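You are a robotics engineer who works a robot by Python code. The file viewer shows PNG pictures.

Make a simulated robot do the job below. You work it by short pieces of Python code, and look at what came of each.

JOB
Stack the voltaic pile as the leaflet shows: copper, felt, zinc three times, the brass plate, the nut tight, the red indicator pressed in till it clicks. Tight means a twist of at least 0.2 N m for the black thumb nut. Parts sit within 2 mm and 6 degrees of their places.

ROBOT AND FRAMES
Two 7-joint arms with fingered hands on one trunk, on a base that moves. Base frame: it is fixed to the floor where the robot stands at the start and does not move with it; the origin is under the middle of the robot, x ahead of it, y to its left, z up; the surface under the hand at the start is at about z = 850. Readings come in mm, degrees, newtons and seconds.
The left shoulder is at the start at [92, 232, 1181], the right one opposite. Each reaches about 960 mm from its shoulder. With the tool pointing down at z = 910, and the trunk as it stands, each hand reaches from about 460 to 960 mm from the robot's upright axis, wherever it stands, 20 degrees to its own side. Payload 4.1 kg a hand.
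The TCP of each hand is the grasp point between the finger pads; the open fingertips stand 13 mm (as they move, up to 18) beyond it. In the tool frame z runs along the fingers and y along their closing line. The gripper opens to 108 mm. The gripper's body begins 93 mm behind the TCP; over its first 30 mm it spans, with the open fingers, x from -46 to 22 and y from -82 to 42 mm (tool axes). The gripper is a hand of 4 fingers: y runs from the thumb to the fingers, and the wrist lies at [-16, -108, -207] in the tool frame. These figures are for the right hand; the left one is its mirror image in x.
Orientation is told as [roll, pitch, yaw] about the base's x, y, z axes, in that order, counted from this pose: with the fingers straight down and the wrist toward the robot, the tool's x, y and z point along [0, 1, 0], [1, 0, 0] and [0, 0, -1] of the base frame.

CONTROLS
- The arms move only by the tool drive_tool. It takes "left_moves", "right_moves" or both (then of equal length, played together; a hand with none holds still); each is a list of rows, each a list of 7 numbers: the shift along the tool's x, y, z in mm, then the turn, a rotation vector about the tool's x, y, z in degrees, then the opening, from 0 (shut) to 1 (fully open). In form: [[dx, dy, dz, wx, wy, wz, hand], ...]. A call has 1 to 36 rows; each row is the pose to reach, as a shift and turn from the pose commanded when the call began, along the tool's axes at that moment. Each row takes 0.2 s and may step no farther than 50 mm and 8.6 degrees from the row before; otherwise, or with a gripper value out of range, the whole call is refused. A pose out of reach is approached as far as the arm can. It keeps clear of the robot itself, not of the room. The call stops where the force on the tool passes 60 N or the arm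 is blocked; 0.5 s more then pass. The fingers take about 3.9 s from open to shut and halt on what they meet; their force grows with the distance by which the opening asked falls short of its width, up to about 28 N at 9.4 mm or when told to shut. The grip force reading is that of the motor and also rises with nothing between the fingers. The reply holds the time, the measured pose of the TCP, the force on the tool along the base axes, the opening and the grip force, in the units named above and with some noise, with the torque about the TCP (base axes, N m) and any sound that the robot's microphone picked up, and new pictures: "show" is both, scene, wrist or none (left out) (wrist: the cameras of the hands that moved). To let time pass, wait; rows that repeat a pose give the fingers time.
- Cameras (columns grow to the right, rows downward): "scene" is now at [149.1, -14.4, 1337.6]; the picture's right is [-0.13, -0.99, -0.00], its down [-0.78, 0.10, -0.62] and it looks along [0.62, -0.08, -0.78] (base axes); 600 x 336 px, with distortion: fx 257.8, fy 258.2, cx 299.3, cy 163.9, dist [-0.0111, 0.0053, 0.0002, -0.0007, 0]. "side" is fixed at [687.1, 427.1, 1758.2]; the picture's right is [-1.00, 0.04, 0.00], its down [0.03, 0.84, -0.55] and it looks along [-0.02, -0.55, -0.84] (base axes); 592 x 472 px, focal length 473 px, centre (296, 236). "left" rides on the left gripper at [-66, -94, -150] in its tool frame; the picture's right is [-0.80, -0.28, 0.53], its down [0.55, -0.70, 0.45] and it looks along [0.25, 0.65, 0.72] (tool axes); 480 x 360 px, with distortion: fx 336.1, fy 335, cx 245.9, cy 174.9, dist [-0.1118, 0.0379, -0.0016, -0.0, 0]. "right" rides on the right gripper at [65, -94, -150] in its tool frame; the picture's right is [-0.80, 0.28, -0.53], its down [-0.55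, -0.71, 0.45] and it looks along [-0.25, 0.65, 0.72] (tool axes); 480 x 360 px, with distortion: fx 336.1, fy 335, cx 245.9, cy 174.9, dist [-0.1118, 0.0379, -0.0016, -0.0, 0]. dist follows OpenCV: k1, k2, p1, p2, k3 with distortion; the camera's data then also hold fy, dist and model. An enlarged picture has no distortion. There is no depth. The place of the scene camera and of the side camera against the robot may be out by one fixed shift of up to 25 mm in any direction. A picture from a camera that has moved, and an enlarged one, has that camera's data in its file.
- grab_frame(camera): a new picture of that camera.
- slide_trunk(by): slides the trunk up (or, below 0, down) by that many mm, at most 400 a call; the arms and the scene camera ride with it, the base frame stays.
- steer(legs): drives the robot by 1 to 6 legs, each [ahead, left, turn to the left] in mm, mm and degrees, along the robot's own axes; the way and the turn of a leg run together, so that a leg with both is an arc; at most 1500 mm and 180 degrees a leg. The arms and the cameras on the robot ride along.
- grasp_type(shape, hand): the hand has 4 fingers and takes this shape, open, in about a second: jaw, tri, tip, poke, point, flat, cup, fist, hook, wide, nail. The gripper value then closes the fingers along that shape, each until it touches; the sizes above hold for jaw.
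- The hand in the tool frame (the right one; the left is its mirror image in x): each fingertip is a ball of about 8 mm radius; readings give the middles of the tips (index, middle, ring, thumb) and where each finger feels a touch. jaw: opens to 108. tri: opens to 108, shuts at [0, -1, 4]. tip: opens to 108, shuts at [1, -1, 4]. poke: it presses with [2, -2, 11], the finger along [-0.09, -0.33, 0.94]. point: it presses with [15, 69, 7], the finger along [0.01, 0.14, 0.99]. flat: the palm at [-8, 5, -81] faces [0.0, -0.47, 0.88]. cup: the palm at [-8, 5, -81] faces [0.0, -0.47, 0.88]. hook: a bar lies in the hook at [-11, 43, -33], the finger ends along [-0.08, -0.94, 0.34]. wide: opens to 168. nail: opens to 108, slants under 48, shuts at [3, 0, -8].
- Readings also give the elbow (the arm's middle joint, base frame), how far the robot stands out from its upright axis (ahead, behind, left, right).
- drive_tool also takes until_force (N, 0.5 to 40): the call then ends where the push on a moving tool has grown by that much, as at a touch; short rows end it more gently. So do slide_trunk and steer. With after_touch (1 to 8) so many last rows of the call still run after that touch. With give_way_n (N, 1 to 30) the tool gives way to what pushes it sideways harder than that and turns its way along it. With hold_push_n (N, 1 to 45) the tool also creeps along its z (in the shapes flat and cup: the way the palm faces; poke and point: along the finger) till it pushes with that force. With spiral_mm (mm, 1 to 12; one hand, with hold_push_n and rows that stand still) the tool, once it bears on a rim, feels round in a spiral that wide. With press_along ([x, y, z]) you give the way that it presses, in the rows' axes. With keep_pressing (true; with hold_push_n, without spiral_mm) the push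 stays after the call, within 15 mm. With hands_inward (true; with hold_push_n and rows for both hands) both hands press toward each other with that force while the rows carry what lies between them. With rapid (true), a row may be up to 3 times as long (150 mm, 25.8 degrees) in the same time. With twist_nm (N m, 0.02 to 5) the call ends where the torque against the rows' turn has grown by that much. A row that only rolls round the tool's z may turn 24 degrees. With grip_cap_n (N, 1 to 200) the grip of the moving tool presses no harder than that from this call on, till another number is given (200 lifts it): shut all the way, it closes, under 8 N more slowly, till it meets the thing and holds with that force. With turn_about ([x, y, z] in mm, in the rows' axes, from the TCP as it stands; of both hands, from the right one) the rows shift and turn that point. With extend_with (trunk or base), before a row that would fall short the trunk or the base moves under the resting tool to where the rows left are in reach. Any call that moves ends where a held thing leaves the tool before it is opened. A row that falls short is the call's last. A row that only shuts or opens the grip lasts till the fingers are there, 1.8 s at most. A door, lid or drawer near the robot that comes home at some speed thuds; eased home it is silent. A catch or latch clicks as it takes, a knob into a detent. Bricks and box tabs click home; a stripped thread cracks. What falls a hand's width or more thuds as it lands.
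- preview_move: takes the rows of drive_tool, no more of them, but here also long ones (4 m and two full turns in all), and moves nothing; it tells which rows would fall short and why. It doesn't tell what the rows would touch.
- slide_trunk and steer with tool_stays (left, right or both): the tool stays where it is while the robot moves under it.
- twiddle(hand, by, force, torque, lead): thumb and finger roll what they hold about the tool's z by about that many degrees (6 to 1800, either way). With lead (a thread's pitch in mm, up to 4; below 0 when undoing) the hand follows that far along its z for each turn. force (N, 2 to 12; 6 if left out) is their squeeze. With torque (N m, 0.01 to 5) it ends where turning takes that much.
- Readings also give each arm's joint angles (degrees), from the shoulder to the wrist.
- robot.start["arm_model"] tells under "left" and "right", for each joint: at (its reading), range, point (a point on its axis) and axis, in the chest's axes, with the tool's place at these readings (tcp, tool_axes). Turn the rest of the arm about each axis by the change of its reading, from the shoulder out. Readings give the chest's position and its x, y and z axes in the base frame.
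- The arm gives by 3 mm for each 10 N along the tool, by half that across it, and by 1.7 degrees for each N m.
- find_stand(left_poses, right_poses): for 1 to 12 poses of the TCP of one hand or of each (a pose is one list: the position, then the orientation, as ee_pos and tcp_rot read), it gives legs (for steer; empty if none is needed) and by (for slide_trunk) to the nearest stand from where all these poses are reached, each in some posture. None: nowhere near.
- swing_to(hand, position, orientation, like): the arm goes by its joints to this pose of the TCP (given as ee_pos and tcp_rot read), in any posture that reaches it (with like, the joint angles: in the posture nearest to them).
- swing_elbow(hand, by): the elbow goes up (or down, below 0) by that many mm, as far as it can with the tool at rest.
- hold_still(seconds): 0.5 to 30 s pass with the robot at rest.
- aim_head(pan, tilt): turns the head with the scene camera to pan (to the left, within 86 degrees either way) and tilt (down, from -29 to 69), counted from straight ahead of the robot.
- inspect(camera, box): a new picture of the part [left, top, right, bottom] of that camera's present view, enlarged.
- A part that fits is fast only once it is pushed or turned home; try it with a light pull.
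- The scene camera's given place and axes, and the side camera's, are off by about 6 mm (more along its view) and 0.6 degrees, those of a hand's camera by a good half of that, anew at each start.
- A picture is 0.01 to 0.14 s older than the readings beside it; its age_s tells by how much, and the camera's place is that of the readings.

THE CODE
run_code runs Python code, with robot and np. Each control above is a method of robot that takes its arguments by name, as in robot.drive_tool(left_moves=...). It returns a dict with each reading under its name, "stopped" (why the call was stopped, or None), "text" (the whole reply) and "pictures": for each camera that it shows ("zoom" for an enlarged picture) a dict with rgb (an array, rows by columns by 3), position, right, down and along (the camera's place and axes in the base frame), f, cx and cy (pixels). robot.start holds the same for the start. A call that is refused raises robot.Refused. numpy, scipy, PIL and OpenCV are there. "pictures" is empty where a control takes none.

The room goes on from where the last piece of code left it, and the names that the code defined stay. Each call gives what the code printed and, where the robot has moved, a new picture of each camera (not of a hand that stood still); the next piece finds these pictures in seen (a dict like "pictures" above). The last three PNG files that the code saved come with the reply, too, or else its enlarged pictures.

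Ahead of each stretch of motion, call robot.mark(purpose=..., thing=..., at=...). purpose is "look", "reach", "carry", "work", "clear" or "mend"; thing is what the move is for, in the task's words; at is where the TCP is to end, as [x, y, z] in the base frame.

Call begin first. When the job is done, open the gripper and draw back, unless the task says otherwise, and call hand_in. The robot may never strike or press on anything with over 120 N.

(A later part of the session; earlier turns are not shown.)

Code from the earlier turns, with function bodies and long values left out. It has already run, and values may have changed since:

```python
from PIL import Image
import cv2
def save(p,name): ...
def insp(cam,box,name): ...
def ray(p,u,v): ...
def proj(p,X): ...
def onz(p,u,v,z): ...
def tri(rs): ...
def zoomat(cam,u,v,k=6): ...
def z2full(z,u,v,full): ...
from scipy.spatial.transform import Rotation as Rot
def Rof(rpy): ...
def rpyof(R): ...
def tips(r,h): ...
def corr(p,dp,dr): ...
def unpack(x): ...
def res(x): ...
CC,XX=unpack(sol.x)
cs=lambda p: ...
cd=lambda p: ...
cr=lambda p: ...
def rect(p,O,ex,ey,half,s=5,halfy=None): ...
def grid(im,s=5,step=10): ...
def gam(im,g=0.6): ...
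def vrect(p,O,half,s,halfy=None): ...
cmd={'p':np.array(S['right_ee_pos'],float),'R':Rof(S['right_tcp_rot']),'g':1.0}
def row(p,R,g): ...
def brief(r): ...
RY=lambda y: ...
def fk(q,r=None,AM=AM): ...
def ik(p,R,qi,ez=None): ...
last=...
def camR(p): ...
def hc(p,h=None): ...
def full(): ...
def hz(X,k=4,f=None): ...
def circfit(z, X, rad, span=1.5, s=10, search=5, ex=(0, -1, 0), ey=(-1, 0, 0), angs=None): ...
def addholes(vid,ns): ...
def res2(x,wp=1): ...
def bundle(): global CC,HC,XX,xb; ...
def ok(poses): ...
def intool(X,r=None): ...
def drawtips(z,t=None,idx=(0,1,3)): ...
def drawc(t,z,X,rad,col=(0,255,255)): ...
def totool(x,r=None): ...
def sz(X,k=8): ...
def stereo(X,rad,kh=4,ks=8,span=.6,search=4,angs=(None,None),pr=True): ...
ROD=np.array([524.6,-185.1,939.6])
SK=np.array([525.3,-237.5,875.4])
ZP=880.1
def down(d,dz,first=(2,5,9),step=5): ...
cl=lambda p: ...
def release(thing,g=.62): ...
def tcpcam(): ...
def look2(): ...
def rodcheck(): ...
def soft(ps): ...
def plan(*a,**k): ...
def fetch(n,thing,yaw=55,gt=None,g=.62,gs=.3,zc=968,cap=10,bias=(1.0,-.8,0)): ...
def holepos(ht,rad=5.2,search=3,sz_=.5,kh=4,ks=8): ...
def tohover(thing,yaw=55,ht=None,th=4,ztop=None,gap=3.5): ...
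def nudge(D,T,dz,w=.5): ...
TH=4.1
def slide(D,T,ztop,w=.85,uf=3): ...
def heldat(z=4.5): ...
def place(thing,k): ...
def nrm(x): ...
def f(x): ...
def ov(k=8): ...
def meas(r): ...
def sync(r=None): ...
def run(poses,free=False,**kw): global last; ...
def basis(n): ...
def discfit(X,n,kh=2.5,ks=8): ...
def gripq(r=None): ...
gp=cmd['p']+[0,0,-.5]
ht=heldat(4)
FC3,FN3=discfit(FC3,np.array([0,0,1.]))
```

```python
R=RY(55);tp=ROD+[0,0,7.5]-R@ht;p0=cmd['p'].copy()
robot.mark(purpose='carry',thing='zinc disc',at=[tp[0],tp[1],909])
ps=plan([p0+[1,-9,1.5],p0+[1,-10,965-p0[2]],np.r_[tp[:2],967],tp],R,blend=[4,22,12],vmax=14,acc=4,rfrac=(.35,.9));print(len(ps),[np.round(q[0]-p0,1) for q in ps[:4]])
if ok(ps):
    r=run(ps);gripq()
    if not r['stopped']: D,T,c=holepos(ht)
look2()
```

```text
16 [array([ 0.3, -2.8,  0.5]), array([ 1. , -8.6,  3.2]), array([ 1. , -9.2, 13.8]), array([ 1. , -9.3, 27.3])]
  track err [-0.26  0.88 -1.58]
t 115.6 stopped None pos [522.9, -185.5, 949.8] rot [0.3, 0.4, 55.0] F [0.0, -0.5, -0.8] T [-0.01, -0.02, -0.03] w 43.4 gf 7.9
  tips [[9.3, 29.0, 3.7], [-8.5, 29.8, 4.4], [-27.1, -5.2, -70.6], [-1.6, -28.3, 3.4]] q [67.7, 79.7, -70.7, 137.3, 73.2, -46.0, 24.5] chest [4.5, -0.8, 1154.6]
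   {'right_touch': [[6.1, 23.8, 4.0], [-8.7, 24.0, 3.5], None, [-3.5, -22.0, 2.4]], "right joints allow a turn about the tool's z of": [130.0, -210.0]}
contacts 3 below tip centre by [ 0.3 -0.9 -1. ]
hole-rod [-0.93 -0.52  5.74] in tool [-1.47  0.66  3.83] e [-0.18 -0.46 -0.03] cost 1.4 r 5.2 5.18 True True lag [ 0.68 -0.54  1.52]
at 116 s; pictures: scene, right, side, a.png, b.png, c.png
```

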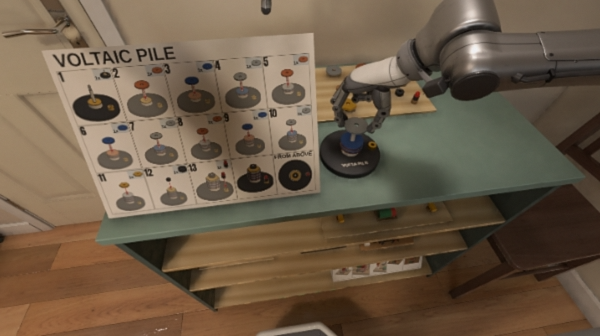

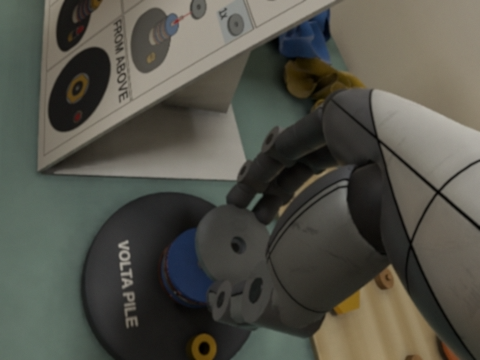

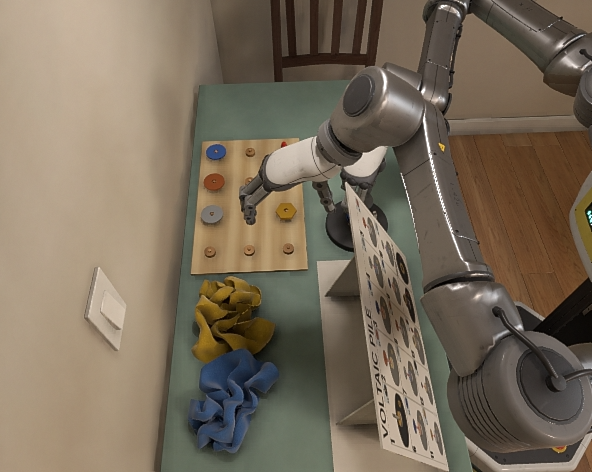

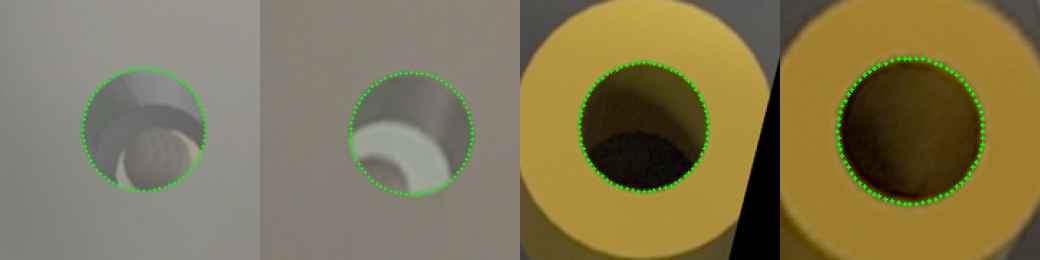

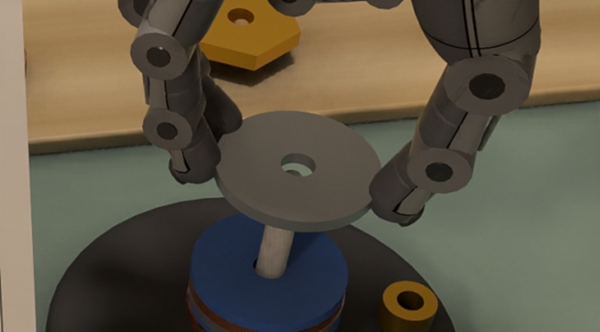

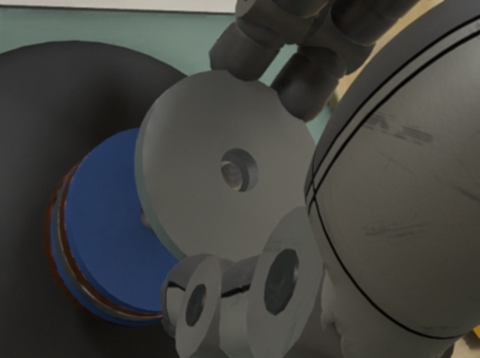

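```python
def onrod(ztop,rad=5.2):
    X=np.r_[ROD[:2],ztop]
    zh=hc(hz(X+[0,0,3],5));zs=cs(sz(X+[0,0,4],12))
    a,ra,*_=circfit(zh,ROD,3,span=.4,search=3);b,rb,*_=circfit(zs,ROD,3,span=.4,search=2)
    zh=corr(zh,ROD-a,[0,0,0]);zs=corr(zs,ROD-b,[0,0,0])
    a,r1,e1,ta=circfit(zh,X,rad,span=.4,search=2.4,angs=np.arange(-40,205,4));b,r2,e2,tb=circfit(zs,X,rad,span=.4,search=2.8,angs=np.arange(-5,245,4))
    D,e=tri([ray(zh,*proj(zh,a)[0]),ray(zs,*proj(zs,b)[0])]);print('on rod',D-X,'hand',(a-X)[:2],'scene',(b-X)[:2],'r',np.round([ra,rb,r1,r2],2),e)
    Image.fromarray(np.hstack([ta,tb])).save('a.png')
    good=abs(r1-rad)<.2 and abs(r2-rad)<.25 and abs(ra-3)<.15 and abs(rb-3)<.15 and np.linalg.norm((D-X)[:2])<1.6 and max(e)<.35
    return D,good
def slide(D,T,ztop,uf=3.5,th=4):
    zm=926+th
    r=run(down((ROD-D)*.9,D[2]-zm,first=(.5,1.7,4,7,11)),until_force=uf)
    if r['stopped']: return False
    D2,good=onrod(zm)
    if not good: D2=np.r_[ROD[:2],zm]
    zt=ztop-(D-T)[2]
    r=run(down((ROD-D2)*.9,(D2[2]+zm)/2-ztop+.2,first=(.5,2,5,9)),until_force=uf+1)
    s=meas(r)[2]-zt;print('short of seat',s)
    return s<2.5
print(slide(D,T,ZP+6*TH));look2()
```

```text
t 117.3 stopped None pos [525.1, -185.6, 934.0] rot [0.3, 0.4, 55.0] F [0.2, -0.6, -0.3] T [0.03, 0.01, -0.04] w 43.4 gf 7.9
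  tips [[9.3, 29.0, 3.7], [-9.7, 30.3, 3.7], [-27.1, -5.2, -70.6], [-1.6, -28.3, 3.4]] q [65.8, 78.7, -71.4, 136.8, 70.4, -45.3, 24.9] chest [4.6, -0.8, 1154.6]
   {'right_touch': [[6.5, 23.7, 4.2], [-10.5, 24.6, 4.6], None, [-3.0, -22.9, 3.7]], "right joints allow a turn about the tool's z of": [130.0, -210.0]}
on rod [0.79 0.09 0.66] hand [2.27 0.71] scene [ 0.23 -0.32] r [2.98 2.99 5.19 5.24] [0.9, 0.9]
t 119.4 stopped None pos [523.6, -186.2, 910.9] rot [0.3, 0.4, 55.0] F [0.2, 0.2, 0.9] T [0.04, -0.05, 0.04] w 43.4 gf 7.9
  tips [[9.3, 29.0, 3.7], [-9.2, 29.9, 4.0], [-27.1, -5.2, -70.6], [-1.6, -28.3, 3.4]] q [62.7, 77.4, -72.3, 136.0, 66.1, -44.2, 25.5] chest [4.4, -0.7, 1154.6]
   {'right_touch': [[6.8, 25.3, 4.7], [-8.2, 24.4, 4.3], None, [-3.0, -23.0, 2.7]], "right joints allow a turn about the tool's z of": [130.0, -210.0]}
short of seat 2.31601924597976
True
at 119 s; pictures: scene, right, side, a.png, b.png, c.png
```

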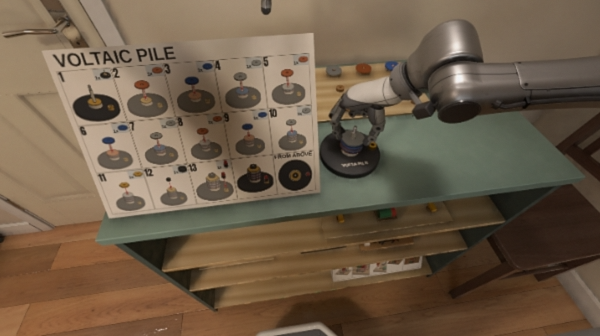

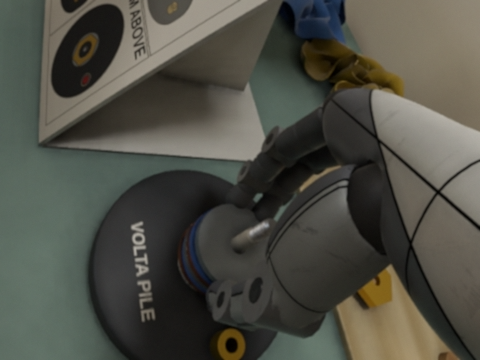

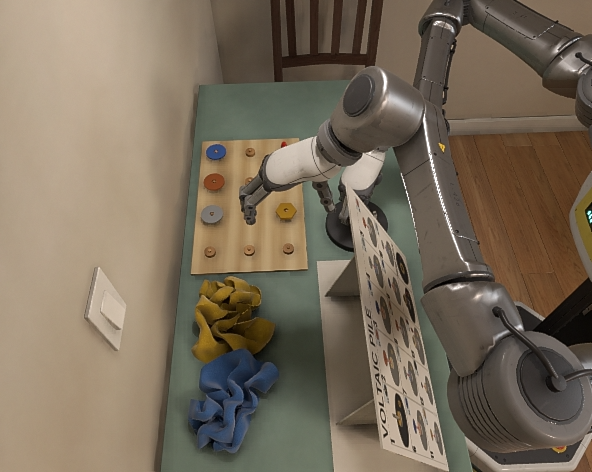

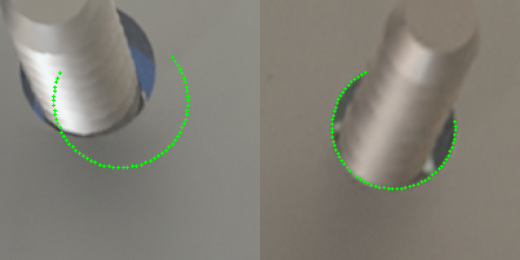

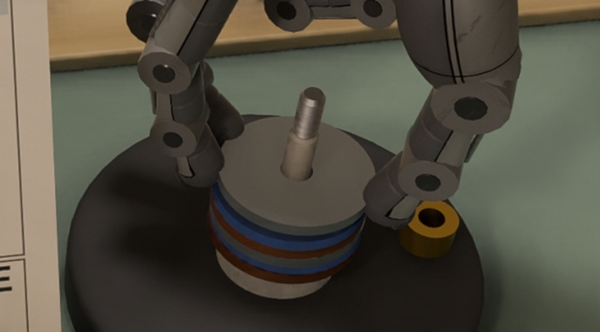

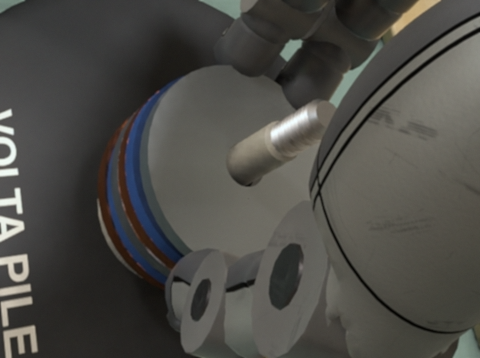

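```python
_run=run
def run(poses,**kw):
    r=_run(poses,**kw)
    if not kw and not r['stopped']:
        e=Rot.from_matrix(Rof(r['right_tcp_rot'])@cmd['R'].T).as_rotvec();cmd['R']=Rot.from_rotvec(e*.5).as_matrix()@cmd['R']
    return r
def release(thing,g=.62,dz=0):
    robot.mark(purpose='clear',thing=thing,at=list(cmd['p']))
    return run([(cmd['p']-[0,0,dz],cmd['R'],.42),(cmd['p']-[0,0,dz],cmd['R'],g)] if dz else [(cmd['p'],cmd['R'],g)])
GT=np.array([-0.8,0,3.6])
def fetch(n,thing,yaw=55,gt=None,g=.62,gs=.3,zc=968,cap=8,bias=(1.0,-.8,0)):
    gt=GT if gt is None else gt
    R=RY(yaw);gp=XX[n]+np.array(bias)-R@gt
    robot.mark(purpose='reach',thing=thing,at=list(gp))
    a=np.r_[cmd['p'][:2],zc]
    ps=plan([a,np.r_[gp[:2],935],gp],R,g,blend=[18,40],acc=9,rfrac=(.25,.8),gfrac=(0,.3))
    if not ok(ps): return False
    r=run(ps)
    if r['stopped'] or 'out of reach' in r['text'] or np.linalg.norm(r['right_ft_force'])>3 or 'right_touch' in r: return False
    z=hc(hz(XX[n],4));X,rad,e,t=circfit(z,XX[n],5.15,span=.6);d=X-(tcpcam()+R@gt);d[2]=gp[2]-meas(r)[2];print('hole',X-XX[n],'grasp err',d,rad,e)
    if np.linalg.norm(d)>4: return False
    p=cmd['p']+d*[.6,.6,.8]
    if np.linalg.norm(d)>1.5 or abs(d[2])>.6: ps=[(p,R,g-.05),(p,R,gs)]
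    else: ps=[(cmd['p'],cmd['R'],gs)]
    r=run(ps,grip_cap_n=cap);n_,s=gripq();print('tcp z',meas(r)[2])
    return n_>=3 and -1.1<s<.6
release('zinc disc',dz=1.2)
print(fetch('C1','copper disc',yaw=28))
rodcheck()
save(sz(ROD-[0,0,40],7),'a.png');look2()
```

```text
track err [ 0.67 -1.05 -0.11]
t 121.0 stopped None pos [524.4, -187.2, 908.5] rot [0.3, 0.4, 55.0] F [-0.3, -0.5, 0.4] T [0.0, 0.0, 0.01] w 66.6 gf 0.1
  tips [[9.9, 40.6, 4.8], [-8.9, 41.3, 3.7], [-26.8, -8.2, -60.9], [-3.6, -41.1, 2.4]] q [62.5, 77.4, -72.4, 136.0, 65.8, -44.2, 25.6] chest [4.5, -0.8, 1154.6]
   {"right joints allow a turn about the tool's z of": [130.0, -210.0]}
  track err [-1.06 -1.24 -1.48]
t 126.0 stopped None pos [851.3, -315.6, 871.6] rot [0.1, 0.1, 28.2] F [-1.2, 0.4, -0.6] T [-0.02, 0.02, 0.01] w 67.3 gf 0.0
  tips [[9.9, 40.6, 4.8], [-9.7, 41.4, 3.6], [-27.1, -8.7, -60.0], [-3.6, -41.1, 2.4]] q [72.2, 48.2, -70.9, 59.1, 90.5, -45.9, -5.0] chest [5.9, -1.3, 1153.8]
   {"right joints allow a turn about the tool's z of": [100.0, -20.0]}
hole [ 0.74 -1.39  0.  ] grasp err [0.56 0.55 1.48] 5.198682082822494 0.01737925321046596
t 127.6 stopped None pos [853.4, -313.7, 873.2] rot [0.1, 0.2, 28.2] F [-0.2, 1.4, 0.2] T [-0.01, -0.02, 0.02] w 41.0 gf 7.8
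  tips [[10.1, 26.9, 3.7], [-8.6, 27.6, 4.2], [-26.5, -8.6, -66.5], [-2.9, -31.1, 3.2]] q [72.4, 48.0, -70.8, 58.7, 90.6, -46.1, -5.1] chest [5.9, -1.2, 1153.8]
   {'right_touch': [[9.9, 21.6, 3.9], [-7.4, 22.4, 3.5], None, [-1.5, -24.6, 3.1]], "right joints allow a turn about the tool's z of": [100.0, -20.0]}
contacts 3 below tip centre by [ 0.2 -0.7 -0.1]
tcp z 872.7292614505338
True
rod by scene [-0.29 -0.08  0.  ] 2.99 socket [-0.07 -0.13  0.  ] 4.5
at 128 s; pictures: scene, right, side, a.png, b.png, c.png
```

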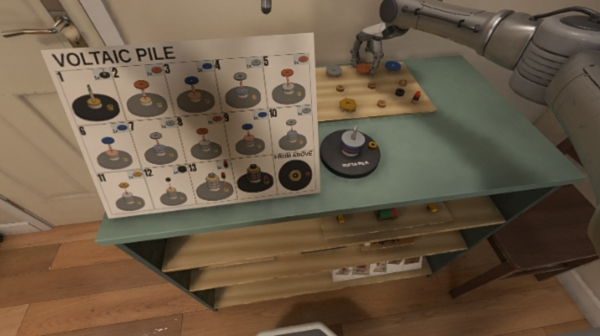

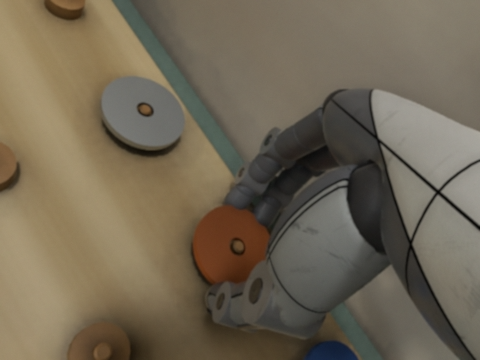

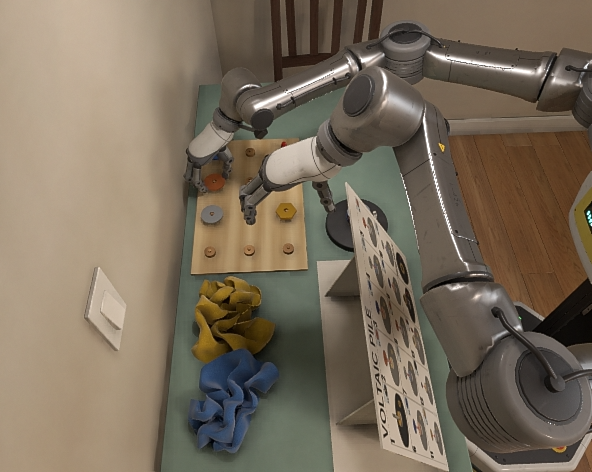

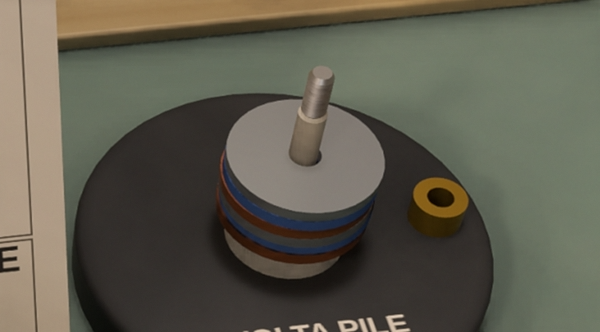

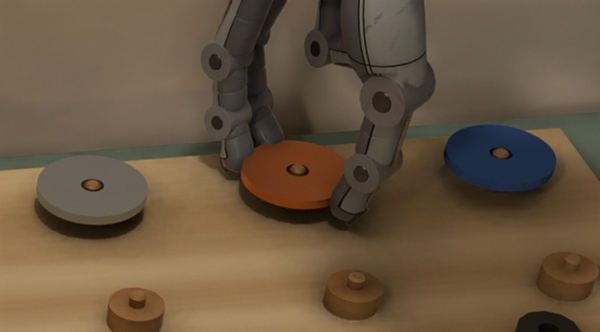

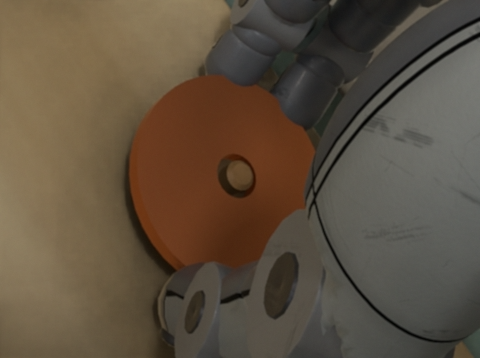

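```python
def onrod(ztop,rad=5.2):
    X=np.r_[ROD[:2],ztop]
    c,rc,ec,_=circfit(hc(hz(SK,5)),SK,4.48,span=.5,search=2.5)
    zh=corr(hc(hz(X+[0,0,3],5)),SK-c,[0,0,0]);zs=cs(sz(X+[0,0,4],12))
    a,ra,_,t1=circfit(zh,ROD,3,span=.3,search=.8);b,rb,_,t2=circfit(zs,ROD,3,span=.3,search=.8)
    zh=corr(zh,ROD-a,[0,0,0]);zs=corr(zs,ROD-b,[0,0,0])
    a,r1,e1,ta=circfit(zh,X,rad,span=.4,search=2.4,angs=np.arange(-40,205,4));b,r2,e2,tb=circfit(zs,X,rad,span=.4,search=2.8,angs=np.arange(-5,245,4))
    D,e=tri([ray(zh,*proj(zh,a)[0]),ray(zs,*proj(zs,b)[0])]);print('on rod',D-X,'hand',(a-X)[:2],'scene',(b-X)[:2],'r',np.round([ra,rb,r1,r2],2),e)
    Image.fromarray(np.hstack([ta,tb,t1,t2])).save('a.png')
    good=abs(r1-rad)<.2 and abs(r2-rad)<.25 and abs(ra-3)<.15 and abs(rb-3)<.15 and np.linalg.norm((D-X)[:2])<1.6 and max(e)<.35
    return D,good
def place(thing,k):
    ztop=ZP+TH*k;ht=heldat(3.5)
    if not tohover(thing,ht=ht,ztop=ztop): return False
    gripq();D,T,c=holepos(ht)
    if c>25: return False
    if np.linalg.norm((D-ROD)[:2])>1.6:
        nudge(D,T,max(D[2]-ROD[2]-5.7,0),w=.8);D,T,c=holepos(ht)
        if c>25: return False
    return slide(D,T,ztop)
print(place('copper disc',7));look2()
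```

```text
held at [-1.1  -0.58  3.5 ] 5.23
  track err [ 1.24  1.35 -0.09]
t 132.4 stopped None pos [525.6, -183.4, 950.1] rot [0.3, 0.2, 54.8] F [0.6, 0.0, -1.0] T [-0.03, 0.02, 0.01] w 41.3 gf 7.8
  tips [[10.1, 26.9, 3.7], [-9.3, 26.2, 3.8], [-27.7, -3.7, -71.3], [-2.9, -31.1, 3.2]] q [67.9, 79.1, -71.0, 137.0, 72.6, -46.0, 25.1] chest [4.9, -1.5, 1154.7]
   {'right_touch': [[8.2, 22.3, 4.8], [-7.2, 21.6, 4.6], None, [-2.8, -24.9, 3.0]], "right joints allow a turn about the tool's z of": [40.0, -210.0]}
contacts 3 below tip centre by [ 1.1  0.8 -0.2]
hole-rod [0.01 1.   6.86] in tool [-1.11 -1.38  3.32] e [-1.41 -0.44 -1.15] cost 7.9 r 5.24 5.19 True True lag [ 0.21 -1.45  0.8 ]
t 134.3 stopped None pos [525.4, -184.1, 932.9] rot [0.3, 0.2, 54.8] F [-0.4, 0.3, -1.3] T [0.0, -0.01, 0.01] w 41.3 gf 8.1
  tips [[10.1, 26.9, 3.7], [-9.3, 26.2, 3.8], [-27.7, -3.7, -71.3], [-2.9, -31.1, 3.2]] q [65.8, 78.4, -71.7, 136.7, 69.6, -45.2, 25.6] chest [4.8, -1.5, 1154.7]
   {'right_touch': [[8.6, 22.1, 3.8], [-6.7, 22.0, 4.0], None, [-2.2, -25.0, 3.3]], "right joints allow a turn about the tool's z of": [130.0, -210.0]}
on rod [-0.83  0.57  0.42] hand [-0.56  0.66] scene [-0.37  0.38] r [3.   2.99 5.23 5.22] [0.0, 0.0]
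t 136.2 stopped None pos [527.2, -183.7, 912.4] rot [0.2, 0.2, 54.8] F [-0.5, -0.8, 0.5] T [0.03, 0.01, -0.01] w 41.5 gf 8.0
  tips [[10.1, 26.9, 3.7], [-9.3, 26.2, 3.8], [-27.7, -3.7, -71.3], [-2.9, -31.1, 3.2]] q [63.2, 77.3, -72.5, 135.9, 66.0, -44.3, 25.9] chest [4.7, -1.5, 1154.7]
   {'right_touch': [[8.6, 22.2, 4.8], [-6.5, 22.3, 3.7], None, [-1.9, -24.9, 3.0]], "right joints allow a turn about the tool's z of": [130.0, -210.0]}
short of seat 0.4973338253663542
True
at 136 s; pictures: scene, right, side, a.png, b.png, c.png
```

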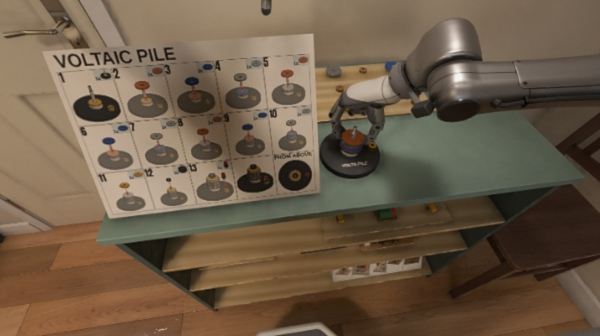

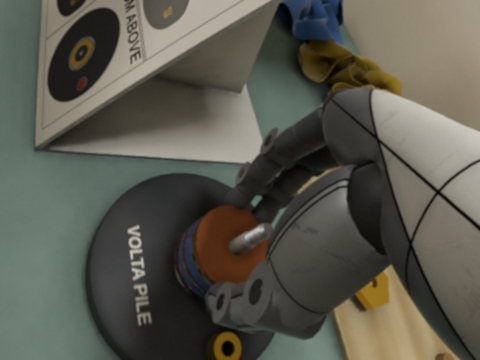

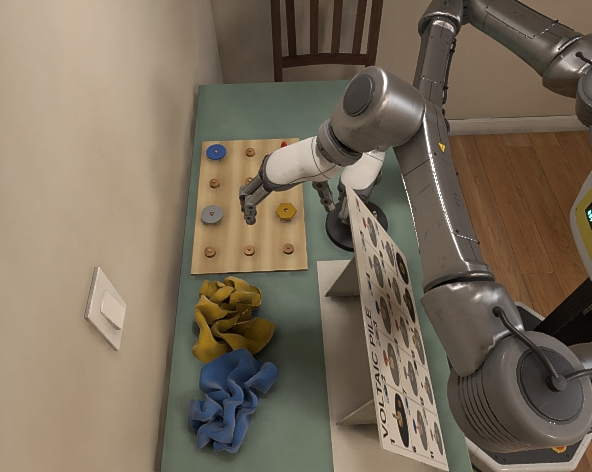

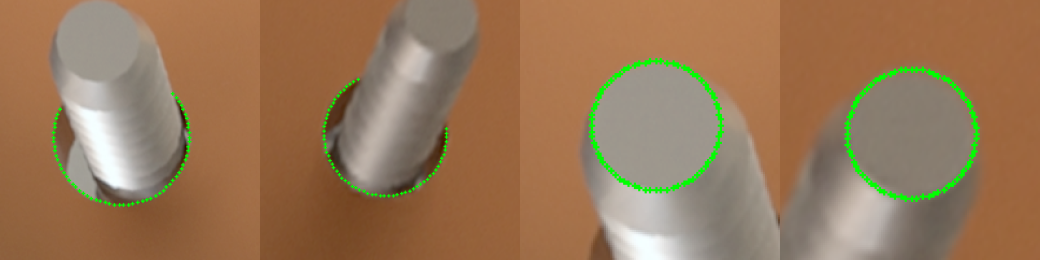

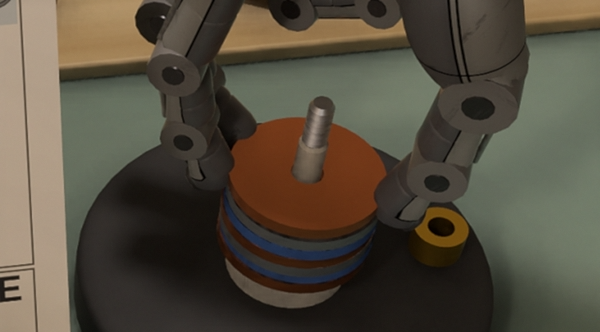

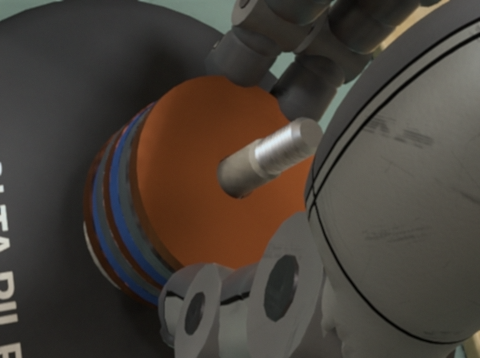

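```python
GT=np.array([-0.8,0,3.4])
release('copper disc')
if fetch('B1','felt disc',yaw=20):
    rodcheck()
    print(place('felt disc',8))
look2()
```

```text
track err [ 1.41  1.67 -0.09]
t 137.6 stopped None pos [527.3, -183.7, 912.2] rot [0.2, 0.2, 54.8] F [-0.7, 0.0, 0.5] T [-0.02, -0.01, 0.01] w 66.3 gf 0.2
  tips [[10.0, 40.3, 3.9], [-8.5, 40.8, 3.6], [-27.4, -8.1, -60.2], [-4.0, -42.2, 2.8]] q [63.2, 77.2, -72.5, 135.9, 66.0, -44.2, 26.0] chest [4.8, -1.5, 1154.7]
   {'left_mean force': [-0.13, -0.06, -0.16], 'right_mean force': [-0.15, 0.04, -0.21], "right joints allow a turn about the tool's z of": [130.0, -210.0]}
  track err [ 1.29 -0.34  0.38]
t 142.8 stopped None pos [854.4, -412.1, 872.7] rot [0.2, 0.0, 20.3] F [0.2, -0.7, -0.8] T [0.0, 0.02, 0.01] w 67.0 gf 0.1
  tips [[9.6, 40.9, 4.3], [-8.5, 40.8, 3.6], [-26.9, -8.4, -59.1], [-4.0, -42.2, 2.8]] q [71.7, 50.6, -69.9, 49.7, 95.3, -46.6, -10.5] chest [6.2, -2.2, 1152.9]
   {"right joints allow a turn about the tool's z of": [90.0, -10.0]}
hole [ 2.44 -1.25  0.  ] grasp err [-0.26 -0.63 -0.38] 5.239185027080083 0.0024779383282917955
t 144.3 stopped None pos [853.9, -412.2, 872.8] rot [0.2, 0.0, 20.3] F [-0.3, -0.2, -0.7] T [-0.03, -0.01, 0.01] w 42.6 gf 7.8
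  tips [[8.7, 27.3, 3.1], [-8.7, 28.6, 4.3], [-26.8, -7.4, -64.6], [-2.0, -30.0, 3.6]] q [71.6, 50.7, -69.9, 50.0, 95.2, -46.6, -10.3] chest [6.3, -2.2, 1152.9]
   {'left_mean force': [-0.1, -0.06, 0.01], 'right_mean force': [0.08, -0.01, 0.22], 'right_touch': [[7.9, 22.7, 3.4], [-7.6, 22.1, 4.0], None, [-0.5, -24.1, 3.0]], "right joints allow a turn about the tool's z of": [90.0, -10.0]}
contacts 3 below tip centre by [ 0.3 -0.3 -0.6]
tcp z 873.1370086223511
rod by scene [-0.38 -0.04  0.  ] 3.0 socket [-0.16 -0.09  0.  ] 4.51
held at [-0.63  0.2   3.5 ] 5.22
  track err [ 1.46  2.29 -1.4 ]
t 149.4 stopped None pos [526.3, -182.7, 948.3] rot [-0.1, -0.3, 54.9] F [-0.3, 0.2, 0.5] T [-0.03, 0.02, 0.0] w 42.0 gf 8.2
  tips [[11.0, 28.1, 4.2], [-9.9, 27.7, 3.2], [-27.4, -4.6, -71.8], [-2.7, -30.3, 3.0]] q [67.5, 79.3, -71.0, 137.2, 71.8, -45.6, 25.1] chest [5.1, -1.6, 1156.0]
   {'right_touch': [[8.9, 21.6, 4.5], [-7.8, 21.8, 3.6], None, [-0.7, -23.0, 3.5]], "right joints allow a turn about the tool's z of": [40.0, -210.0]}
contacts 3 below tip centre by [0.3 0.4 0.5]
hole-rod [0.05 1.73 6.19] in tool [-0.34 -1.    3.15] e [-0.63  0.17 -1.16] cost 5.4 r 5.24 5.22 True True lag [-0.27 -2.23  1.47]
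  track err [ 0.82  1.16 -1.07]
t 150.3 stopped None pos [525.1, -185.3, 949.3] rot [-0.1, -0.3, 54.9] F [-0.7, -0.4, 1.0] T [0.0, -0.02, 0.02] w 41.9 gf 7.0
  tips [[11.0, 28.1, 4.2], [-8.7, 28.1, 3.8], [-27.4, -4.6, -71.8], [-2.7, -30.3, 3.0]] q [67.4, 79.6, -71.0, 137.2, 72.1, -45.4, 24.8] chest [5.0, -1.6, 1156.0]
   {'right_touch': [[9.1, 22.8, 4.4], [-7.6, 22.1, 4.4], None, [-0.6, -24.0, 2.3]], "right joints allow a turn about the tool's z of": [130.0, -210.0]}
hole-rod [-0.39 -0.08  6.1 ] in tool [ 0.42 -0.89  3.  ] e [-0.81 -0.57  0.29] cost 3.1 r 5.24 5.24 True True lag [-0.28 -1.02  1.08]
t 152.0 stopped None pos [525.9, -184.5, 934.3] rot [-0.1, -0.3, 54.9] F [-0.1, -0.4, 0.4] T [-0.03, 0.0, 0.0] w 42.3 gf 8.2
  tips [[11.0, 28.1, 4.2], [-8.8, 26.5, 4.2], [-27.4, -4.6, -71.8], [-2.7, -30.3, 3.0]] q [65.5, 78.8, -71.6, 136.9, 69.2, -44.7, 25.3] chest [5.1, -1.6, 1156.0]
   {'right_touch': [[8.7, 22.5, 3.8], [-6.4, 22.0, 4.6], None, [-0.7, -23.4, 2.5]], "right joints allow a turn about the tool's z of": [130.0, -210.0]}
on rod [ 0.5  -0.57 -0.18] hand [ 0.56 -0.56] scene [ 0.13 -0.46] r [3.01 3.   5.16 5.22] [0.1, 0.1]
t 153.5 stopped stopped in row 5 (right hand): the force on the tool changed by as much as was asked; the commanded pose now lies on the row's line, as far along as the tool got pos [524.1, -184.6, 928.7] rot [-0.2, -0.3, 54.9] F [2.4, -1.1, -1.1] T [0.01, 0.0, 0.02] w 42.3 gf 8.1
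  tips [[11.0, 28.1, 4.2], [-8.6, 26.4, 3.6], [-27.4, -4.6, -71.8], [-2.7, -30.3, 3.0]] q [64.7, 78.5, -71.7, 136.9, 68.1, -44.6, 25.6] chest [5.3, -1.6, 1155.9]
   {'right_touch': [[8.8, 22.5, 3.7], [-6.7, 22.0, 0.1], None, [-0.9, -24.0, 3.6]], "right joints allow a turn about the tool's z of": [130.0, -210.0], 'stopped in row 5 (right hand)': "the force on the tool changed by as much as was asked; the commanded pose now lies on the row's line, as far along as the tool got"}
short of seat 12.508053918301925
False
at 154 s; pictures: scene, right, side, a.png, b.png, c.png
```

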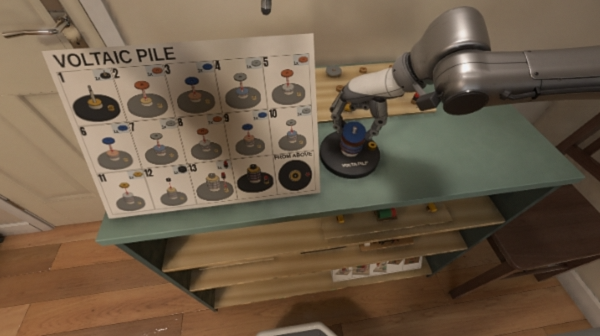

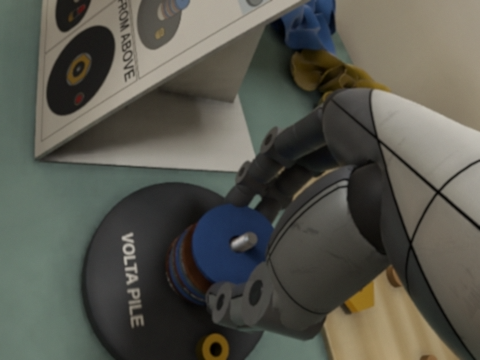

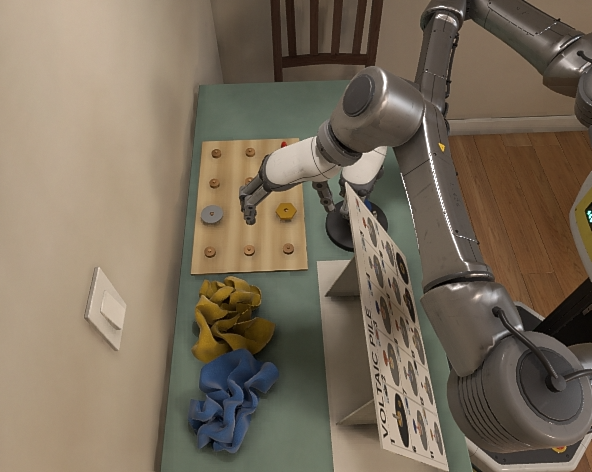

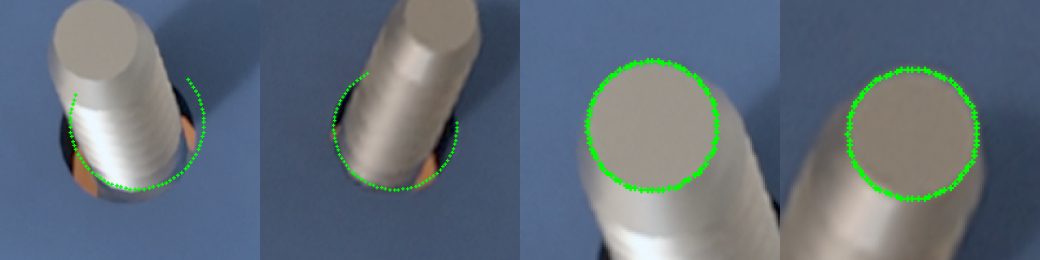

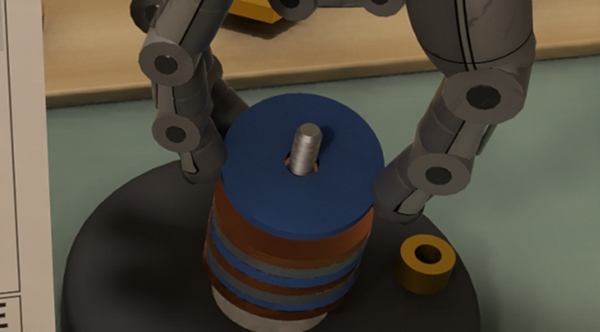

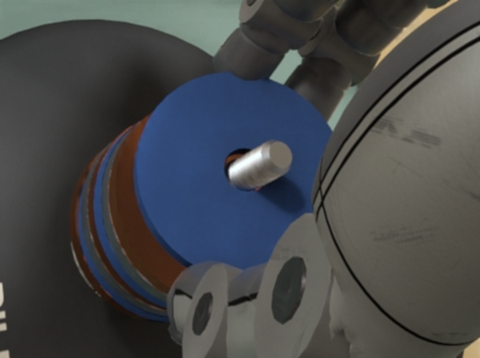

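```python
p0=cmd['p']+[1.3,-.7,0]
robot.mark(purpose='mend',thing='felt disc',at=[p0[0],p0[1],920])
ps=[(p0-[0,0,a],cmd['R'],g) for a,g in [(-.5,.38),(-.5,.42),(1,.44),(3,.45),(5.5,.47),(7.5,.51),(8.5,.56)]]
r=run(ps,until_force=5);look2()
```

```text
t 155.4 stopped None pos [524.2, -186.1, 919.6] rot [-0.1, -0.3, 54.9] F [0.3, 0.0, -0.9] T [0.0, -0.01, 0.03] w 58.9 gf 0.2
  tips [[10.2, 38.2, 4.1], [-8.8, 38.1, 3.4], [-27.6, -7.3, -61.4], [-4.1, -37.4, 1.6]] q [63.6, 78.1, -72.0, 136.4, 66.9, -44.1, 25.5] chest [5.0, -1.6, 1156.0]
   {"right joints allow a turn about the tool's z of": [130.0, -210.0]}
at 155 s; pictures: scene, right, side, b.png, c.png
```

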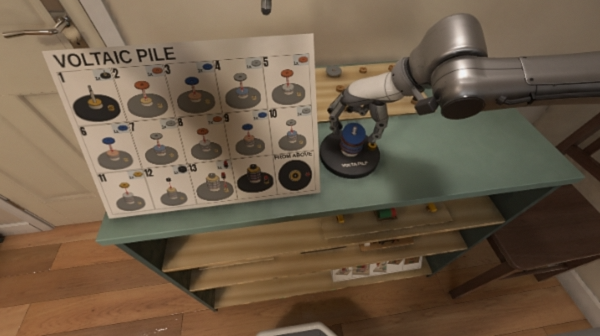

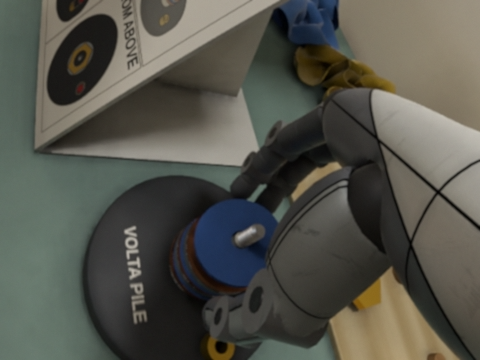

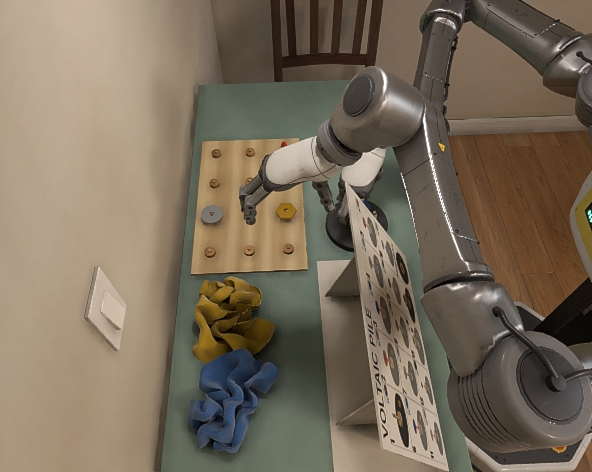

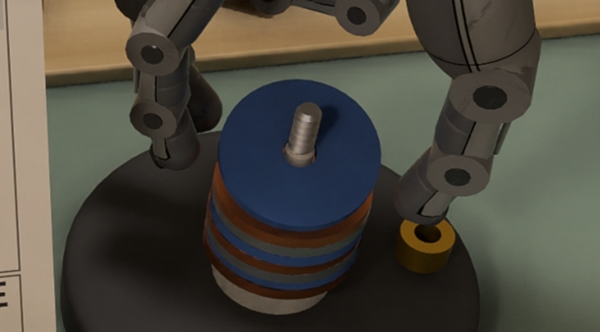

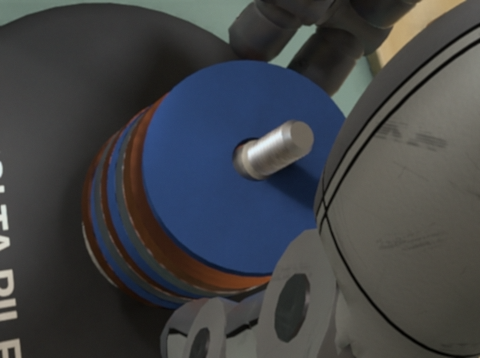

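```python
FC4,FN4=discfit(np.r_[ROD[:2],922.],np.array([-.27,0,.96]));print(FC4-ROD)
FC4,FN4=discfit(FC4,FN4);print(tips(last,'right')-FC4)
```

```text
hand cam shift [ 1.1 -0.3  0. ]
centre [ 523.34 -184.78  922.71] tilt 21.3 az 167.0 med 0.11
[ -1.26   0.32 -16.89]
hand cam shift [ 1.1  -0.31  0.  ]
centre [ 523.34 -184.78  922.7 ] tilt 21.3 az 167.0 med 0.11
[[ 14.5   35.81  -7.02]
 [ 29.99  24.8   -6.28]
 [ 18.98 -23.37  58.31]
 [-17.28 -34.27  -4.89]]
at 155 s; pictures: a.png
```

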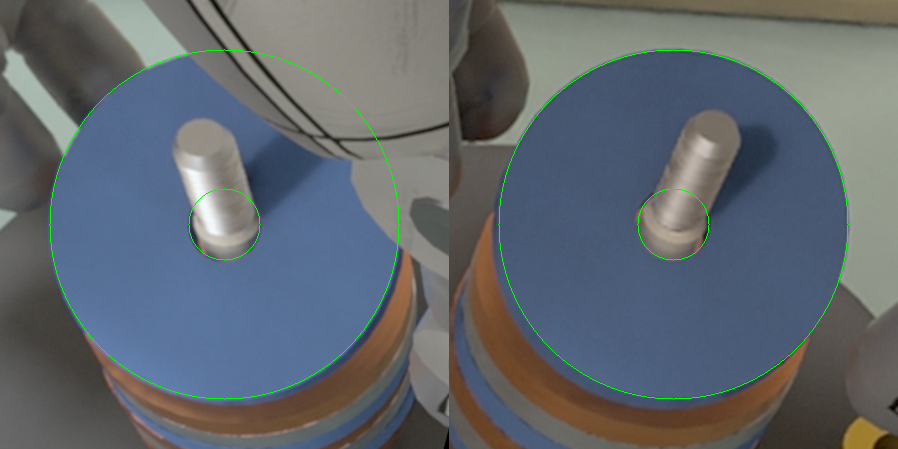

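```python
it=cmd['R']@np.array(last['right_fingertips'][0])
xy=FC4[:2]+[19,-2]-it[:2]
robot.mark(purpose='mend',thing='felt disc',at=[xy[0],xy[1],933])
ps=plan([np.r_[cmd['p'][:2]+[4,0],957],np.r_[xy,957],np.r_[xy,948]],blend=[12,7],vmax=14,acc=5);print(len(ps))
r=run(ps);print(tips(last,'right')-FC4)
if not r['stopped'] and 'right_touch' not in r:
    r=run(down([0,0],15,first=(1.5,3.5),step=2.3),until_force=3)
X=np.r_[ROD[:2],920];save(sz(X,7),'b.png');save(hz(X,2.5),'c.png')
```

```text
10
  track err [0.29 0.74 0.85]
t 157.7 stopped None pos [529.4, -223.9, 948.5] rot [-0.1, -0.3, 54.9] F [0.2, 0.2, 0.0] T [-0.01, -0.03, -0.01] w 60.0 gf 0.1
  tips [[10.2, 38.2, 4.1], [-8.8, 38.1, 3.4], [-26.7, -8.1, -60.5], [-4.5, -38.6, 2.6]] q [65.9, 84.4, -69.9, 135.6, 78.7, -42.9, 16.3] chest [4.9, -1.7, 1156.0]
   {"right joints allow a turn about the tool's z of": [130.0, -200.0]}
[[ 19.7   -1.99  21.88]
 [ 35.19 -13.    22.62]
 [ 22.98 -61.3   86.31]
 [-12.44 -73.28  23.01]]
t 159.5 stopped None pos [528.1, -224.0, 934.1] rot [-0.1, -0.3, 54.9] F [0.3, -0.7, -0.5] T [-0.01, 0.04, 0.01] w 60.0 gf 0.1
  tips [[10.2, 38.2, 4.1], [-8.8, 38.1, 3.4], [-26.7, -8.1, -60.5], [-4.5, -38.6, 2.6]] q [63.9, 83.6, -70.6, 135.4, 75.7, -41.9, 16.9] chest [4.9, -1.7, 1156.0]
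   {"right joints allow a turn about the tool's z of": [130.0, -200.0]}
at 160 s; pictures: scene, right, side, b.png, c.png
```

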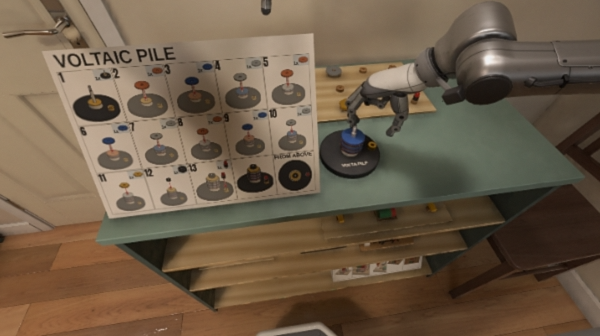

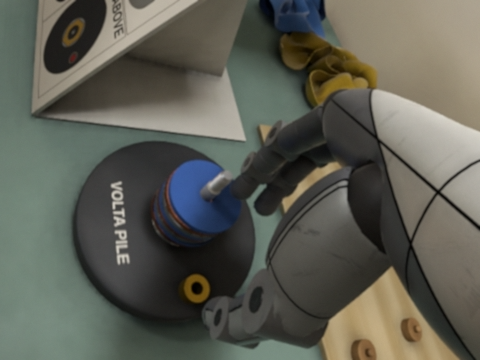

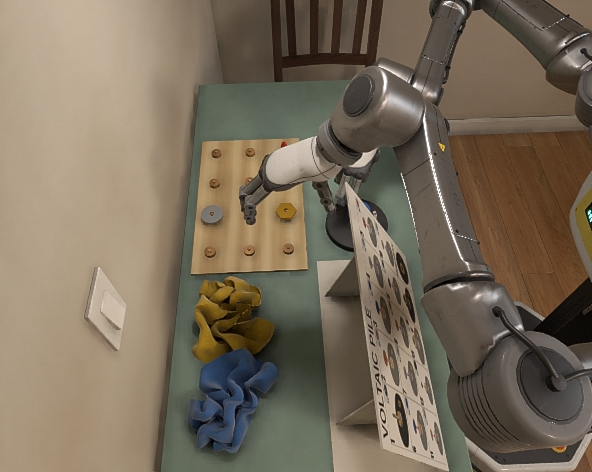

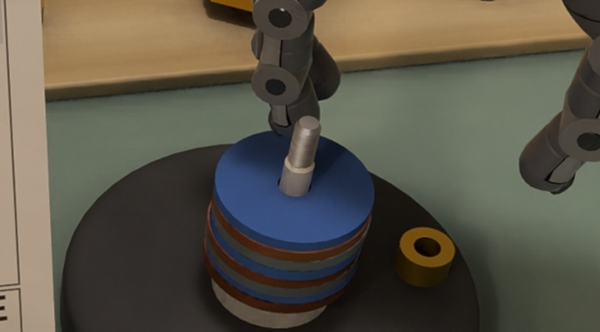

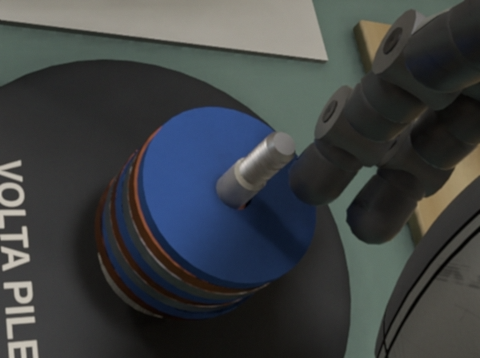

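```python
discfit(np.r_[ROD[:2],913.],np.array([0,0,1.]))
def onrod2(ztop,holecam,rad=5.2):
    X=np.r_[ROD[:2],ztop]
    c,rc,ec,_=circfit(hc(hz(SK,5)),SK,4.48,span=.5,search=2.5)
    zh=corr(hc(hz(X+[0,0,3],5)),SK-c,[0,0,0]);zs=cs(sz(X+[0,0,4],12))
    a,ra,_,t1=circfit(zh,ROD,3,span=.3,search=.8);b,rb,_,t2=circfit(zs,ROD,3,span=.3,search=.8)
    zh=corr(zh,ROD-a,[0,0,0]);zs=corr(zs,ROD-b,[0,0,0])
    d=camR(zh)@holecam;A=zh['position']+d*(ztop-zh['position'][2])/d[2]
    b,r2,e2,tb=circfit(zs,A,rad,span=.4,search=1.4,angs=np.r_[np.arange(-5,60,3),np.arange(170,245,3)])
    D,e=tri([ray(zh,*proj(zh,A)[0]),ray(zs,*proj(zs,b)[0])]);print('on rod',D-X,'hand',(A-X)[:2],'scene',(b-X)[:2],'r',np.round([ra,rb,r2],2),e)
    ims=[]
    for z,P in((zh,A),(zs,b)):
        t=grid(gam(rect(z,X,[0,-1,0],[-1,0,0],10,25)),25,1);cv2.circle(t,(int(250-25*(P-X)[1]),int(250-25*(P-X)[0])),int(rad*25),(255,255,0),1);ims.append(t)
    Image.fromarray(np.hstack(ims)).save('a.png')
    return D
def holeray(D):
    z=hc(hz(D,4));a,*_=circfit(z,D,5.2,span=.6,search=3);return camR(z).T@(a-z['position'])
def thread(thing,ztop,yaw=55,th=4,hz_=3.5):
    global D,T,HR
    ht=heldat(hz_)
    if not tohover(thing,yaw=yaw,ht=ht,ztop=ztop,th=th,gap=4): return None
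    gripq();D,T,c=holepos(ht)
    if c>25: return None
    if np.linalg.norm((D-ROD)[:2])>1.8:
        nudge(D,T,max(D[2]-ROD[2]-th-1.7,0),w=.8);D,T,c=holepos(ht)
        if c>25: return None
    HR=holeray(D);zm=926+th
    r=run(down((ROD-D)*.9,D[2]-zm,first=(.5,1.7,4,7,11)),until_force=3.5)
    if r['stopped']: return None
    return onrod2(zm,HR)
if fetch('Z1','zinc disc',yaw=35,zc=962):
    rodcheck()
    D2=thread('zinc disc',ZP+9*TH)
look2()
```

```text
hand cam shift [ 0.57 -0.09  0.  ]
centre [ 525.   -185.21  912.64] tilt 0.1 az 34.0 med 0.06
  track err [-1.43 -1.79 -1.41]
t 164.0 stopped None pos [850.5, -220.8, 871.4] rot [-0.2, 0.2, 35.1] F [-0.2, -0.4, 0.1] T [-0.01, 0.01, 0.02] w 65.3 gf 0.1
  tips [[9.6, 41.1, 3.8], [-9.6, 41.0, 4.4], [-26.7, -8.1, -60.5], [-3.9, -40.4, 2.0]] q [74.5, 42.7, -72.9, 61.8, 88.3, -45.7, -2.5] chest [5.4, -0.9, 1155.5]
   {"right joints allow a turn about the tool's z of": [100.0, -20.0]}
hole [-0.23 -0.96  0.  ] grasp err [0.45 0.83 1.41] 5.180242243148686 0.0162735456226617
t 165.7 stopped None pos [850.5, -217.4, 872.2] rot [-0.1, 0.2, 35.1] F [-0.1, -0.3, -0.9] T [-0.03, 0.0, 0.0] w 44.0 gf 7.8
  tips [[10.3, 29.5, 4.1], [-8.4, 29.7, 3.2], [-27.3, -7.9, -66.8], [-2.5, -30.0, 3.4]] q [74.5, 42.6, -72.9, 61.8, 88.3, -45.7, -2.4] chest [5.4, -0.8, 1155.5]
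   {'right_touch': [[5.6, 24.1, 3.9], [-9.4, 23.2, 4.4], None, [-1.9, -23.4, 3.3]], "right joints allow a turn about the tool's z of": [100.0, -20.0]}
contacts 3 below tip centre by [-0.2  1.2 -0.1]
tcp z 871.9427071031632
rod by scene [-0.28 -0.08  0.  ] 3.0 socket [-0.09 -0.13  0.  ] 4.5
held at [-2.93  0.3   3.5 ] 5.21
  track err [-1.2   0.98 -0.27]
t 169.6 stopped None pos [521.1, -182.9, 951.4] rot [0.1, 0.2, 54.8] F [-0.7, 0.6, -0.6] T [0.02, 0.02, -0.02] w 43.6 gf 7.7
  tips [[9.9, 28.3, 4.3], [-8.4, 29.7, 3.2], [-27.0, -3.4, -71.1], [-2.5, -30.0, 3.4]] q [68.0, 79.7, -71.3, 138.0, 71.9, -45.8, 25.8] chest [4.4, -1.2, 1155.7]
   {'right_touch': [[5.9, 23.8, 4.1], [-9.4, 24.3, 3.7], None, [-2.5, -24.4, 2.6]], "right joints allow a turn about the tool's z of": [30.0, -210.0]}
contacts 3 below tip centre by [-0.2  0.5 -0.8]
hole-rod [-1.86  0.25  8.18] in tool [-2.69  0.08  2.71] e [-1.06 -0.87  0.24] cost 6.1 r 5.27 5.27 True True lag [ 1.74 -0.08  0.54]
  track err [-0.73 -1.02 -0.07]
t 171.0 stopped None pos [523.4, -185.3, 948.7] rot [0.1, 0.2, 54.8] F [0.5, 0.7, 0.2] T [0.02, -0.01, 0.01] w 43.6 gf 8.3
  tips [[9.9, 28.3, 4.3], [-8.4, 29.7, 3.2], [-27.0, -3.4, -71.1], [-2.5, -30.0, 3.4]] q [67.7, 79.4, -71.4, 137.5, 71.6, -45.7, 25.5] chest [4.3, -1.2, 1155.7]
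   {'right_touch': [[5.8, 23.6, 4.1], [-9.3, 24.5, 3.3], None, [-2.1, -23.7, 3.1]], "right joints allow a turn about the tool's z of": [130.0, -210.0]}
hole-rod [ 0.37 -0.1   5.64] in tool [-2.89  0.31  3.  ] e [-0.22  0.31 -0.01] cost 4.9 r 5.27 5.26 True True lag [ 1.17 -0.1   0.29]
t 172.7 stopped None pos [522.6, -183.8, 933.1] rot [0.1, 0.2, 54.8] F [0.5, 0.3, -0.9] T [-0.02, -0.04, 0.03] w 43.6 gf 8.6
  tips [[9.9, 28.3, 4.3], [-8.4, 29.7, 3.2], [-27.0, -3.4, -71.1], [-2.5, -30.0, 3.4]] q [65.6, 78.6, -72.0, 137.3, 68.6, -45.0, 26.1] chest [4.3, -1.2, 1155.7]
   {'right_touch': [[6.3, 24.5, 3.6], [-9.5, 24.5, 3.4], None, [-2.4, -23.8, 2.9]], "right joints allow a turn about the tool's z of": [130.0, -210.0]}
on rod [-1.1   0.24  0.06] hand [-1.07  0.24] scene [-0.94  0.19] r [3.   2.99 5.22] [0.0, 0.0]
at 173 s; pictures: scene, right, side, a.png, b.png, c.png
```

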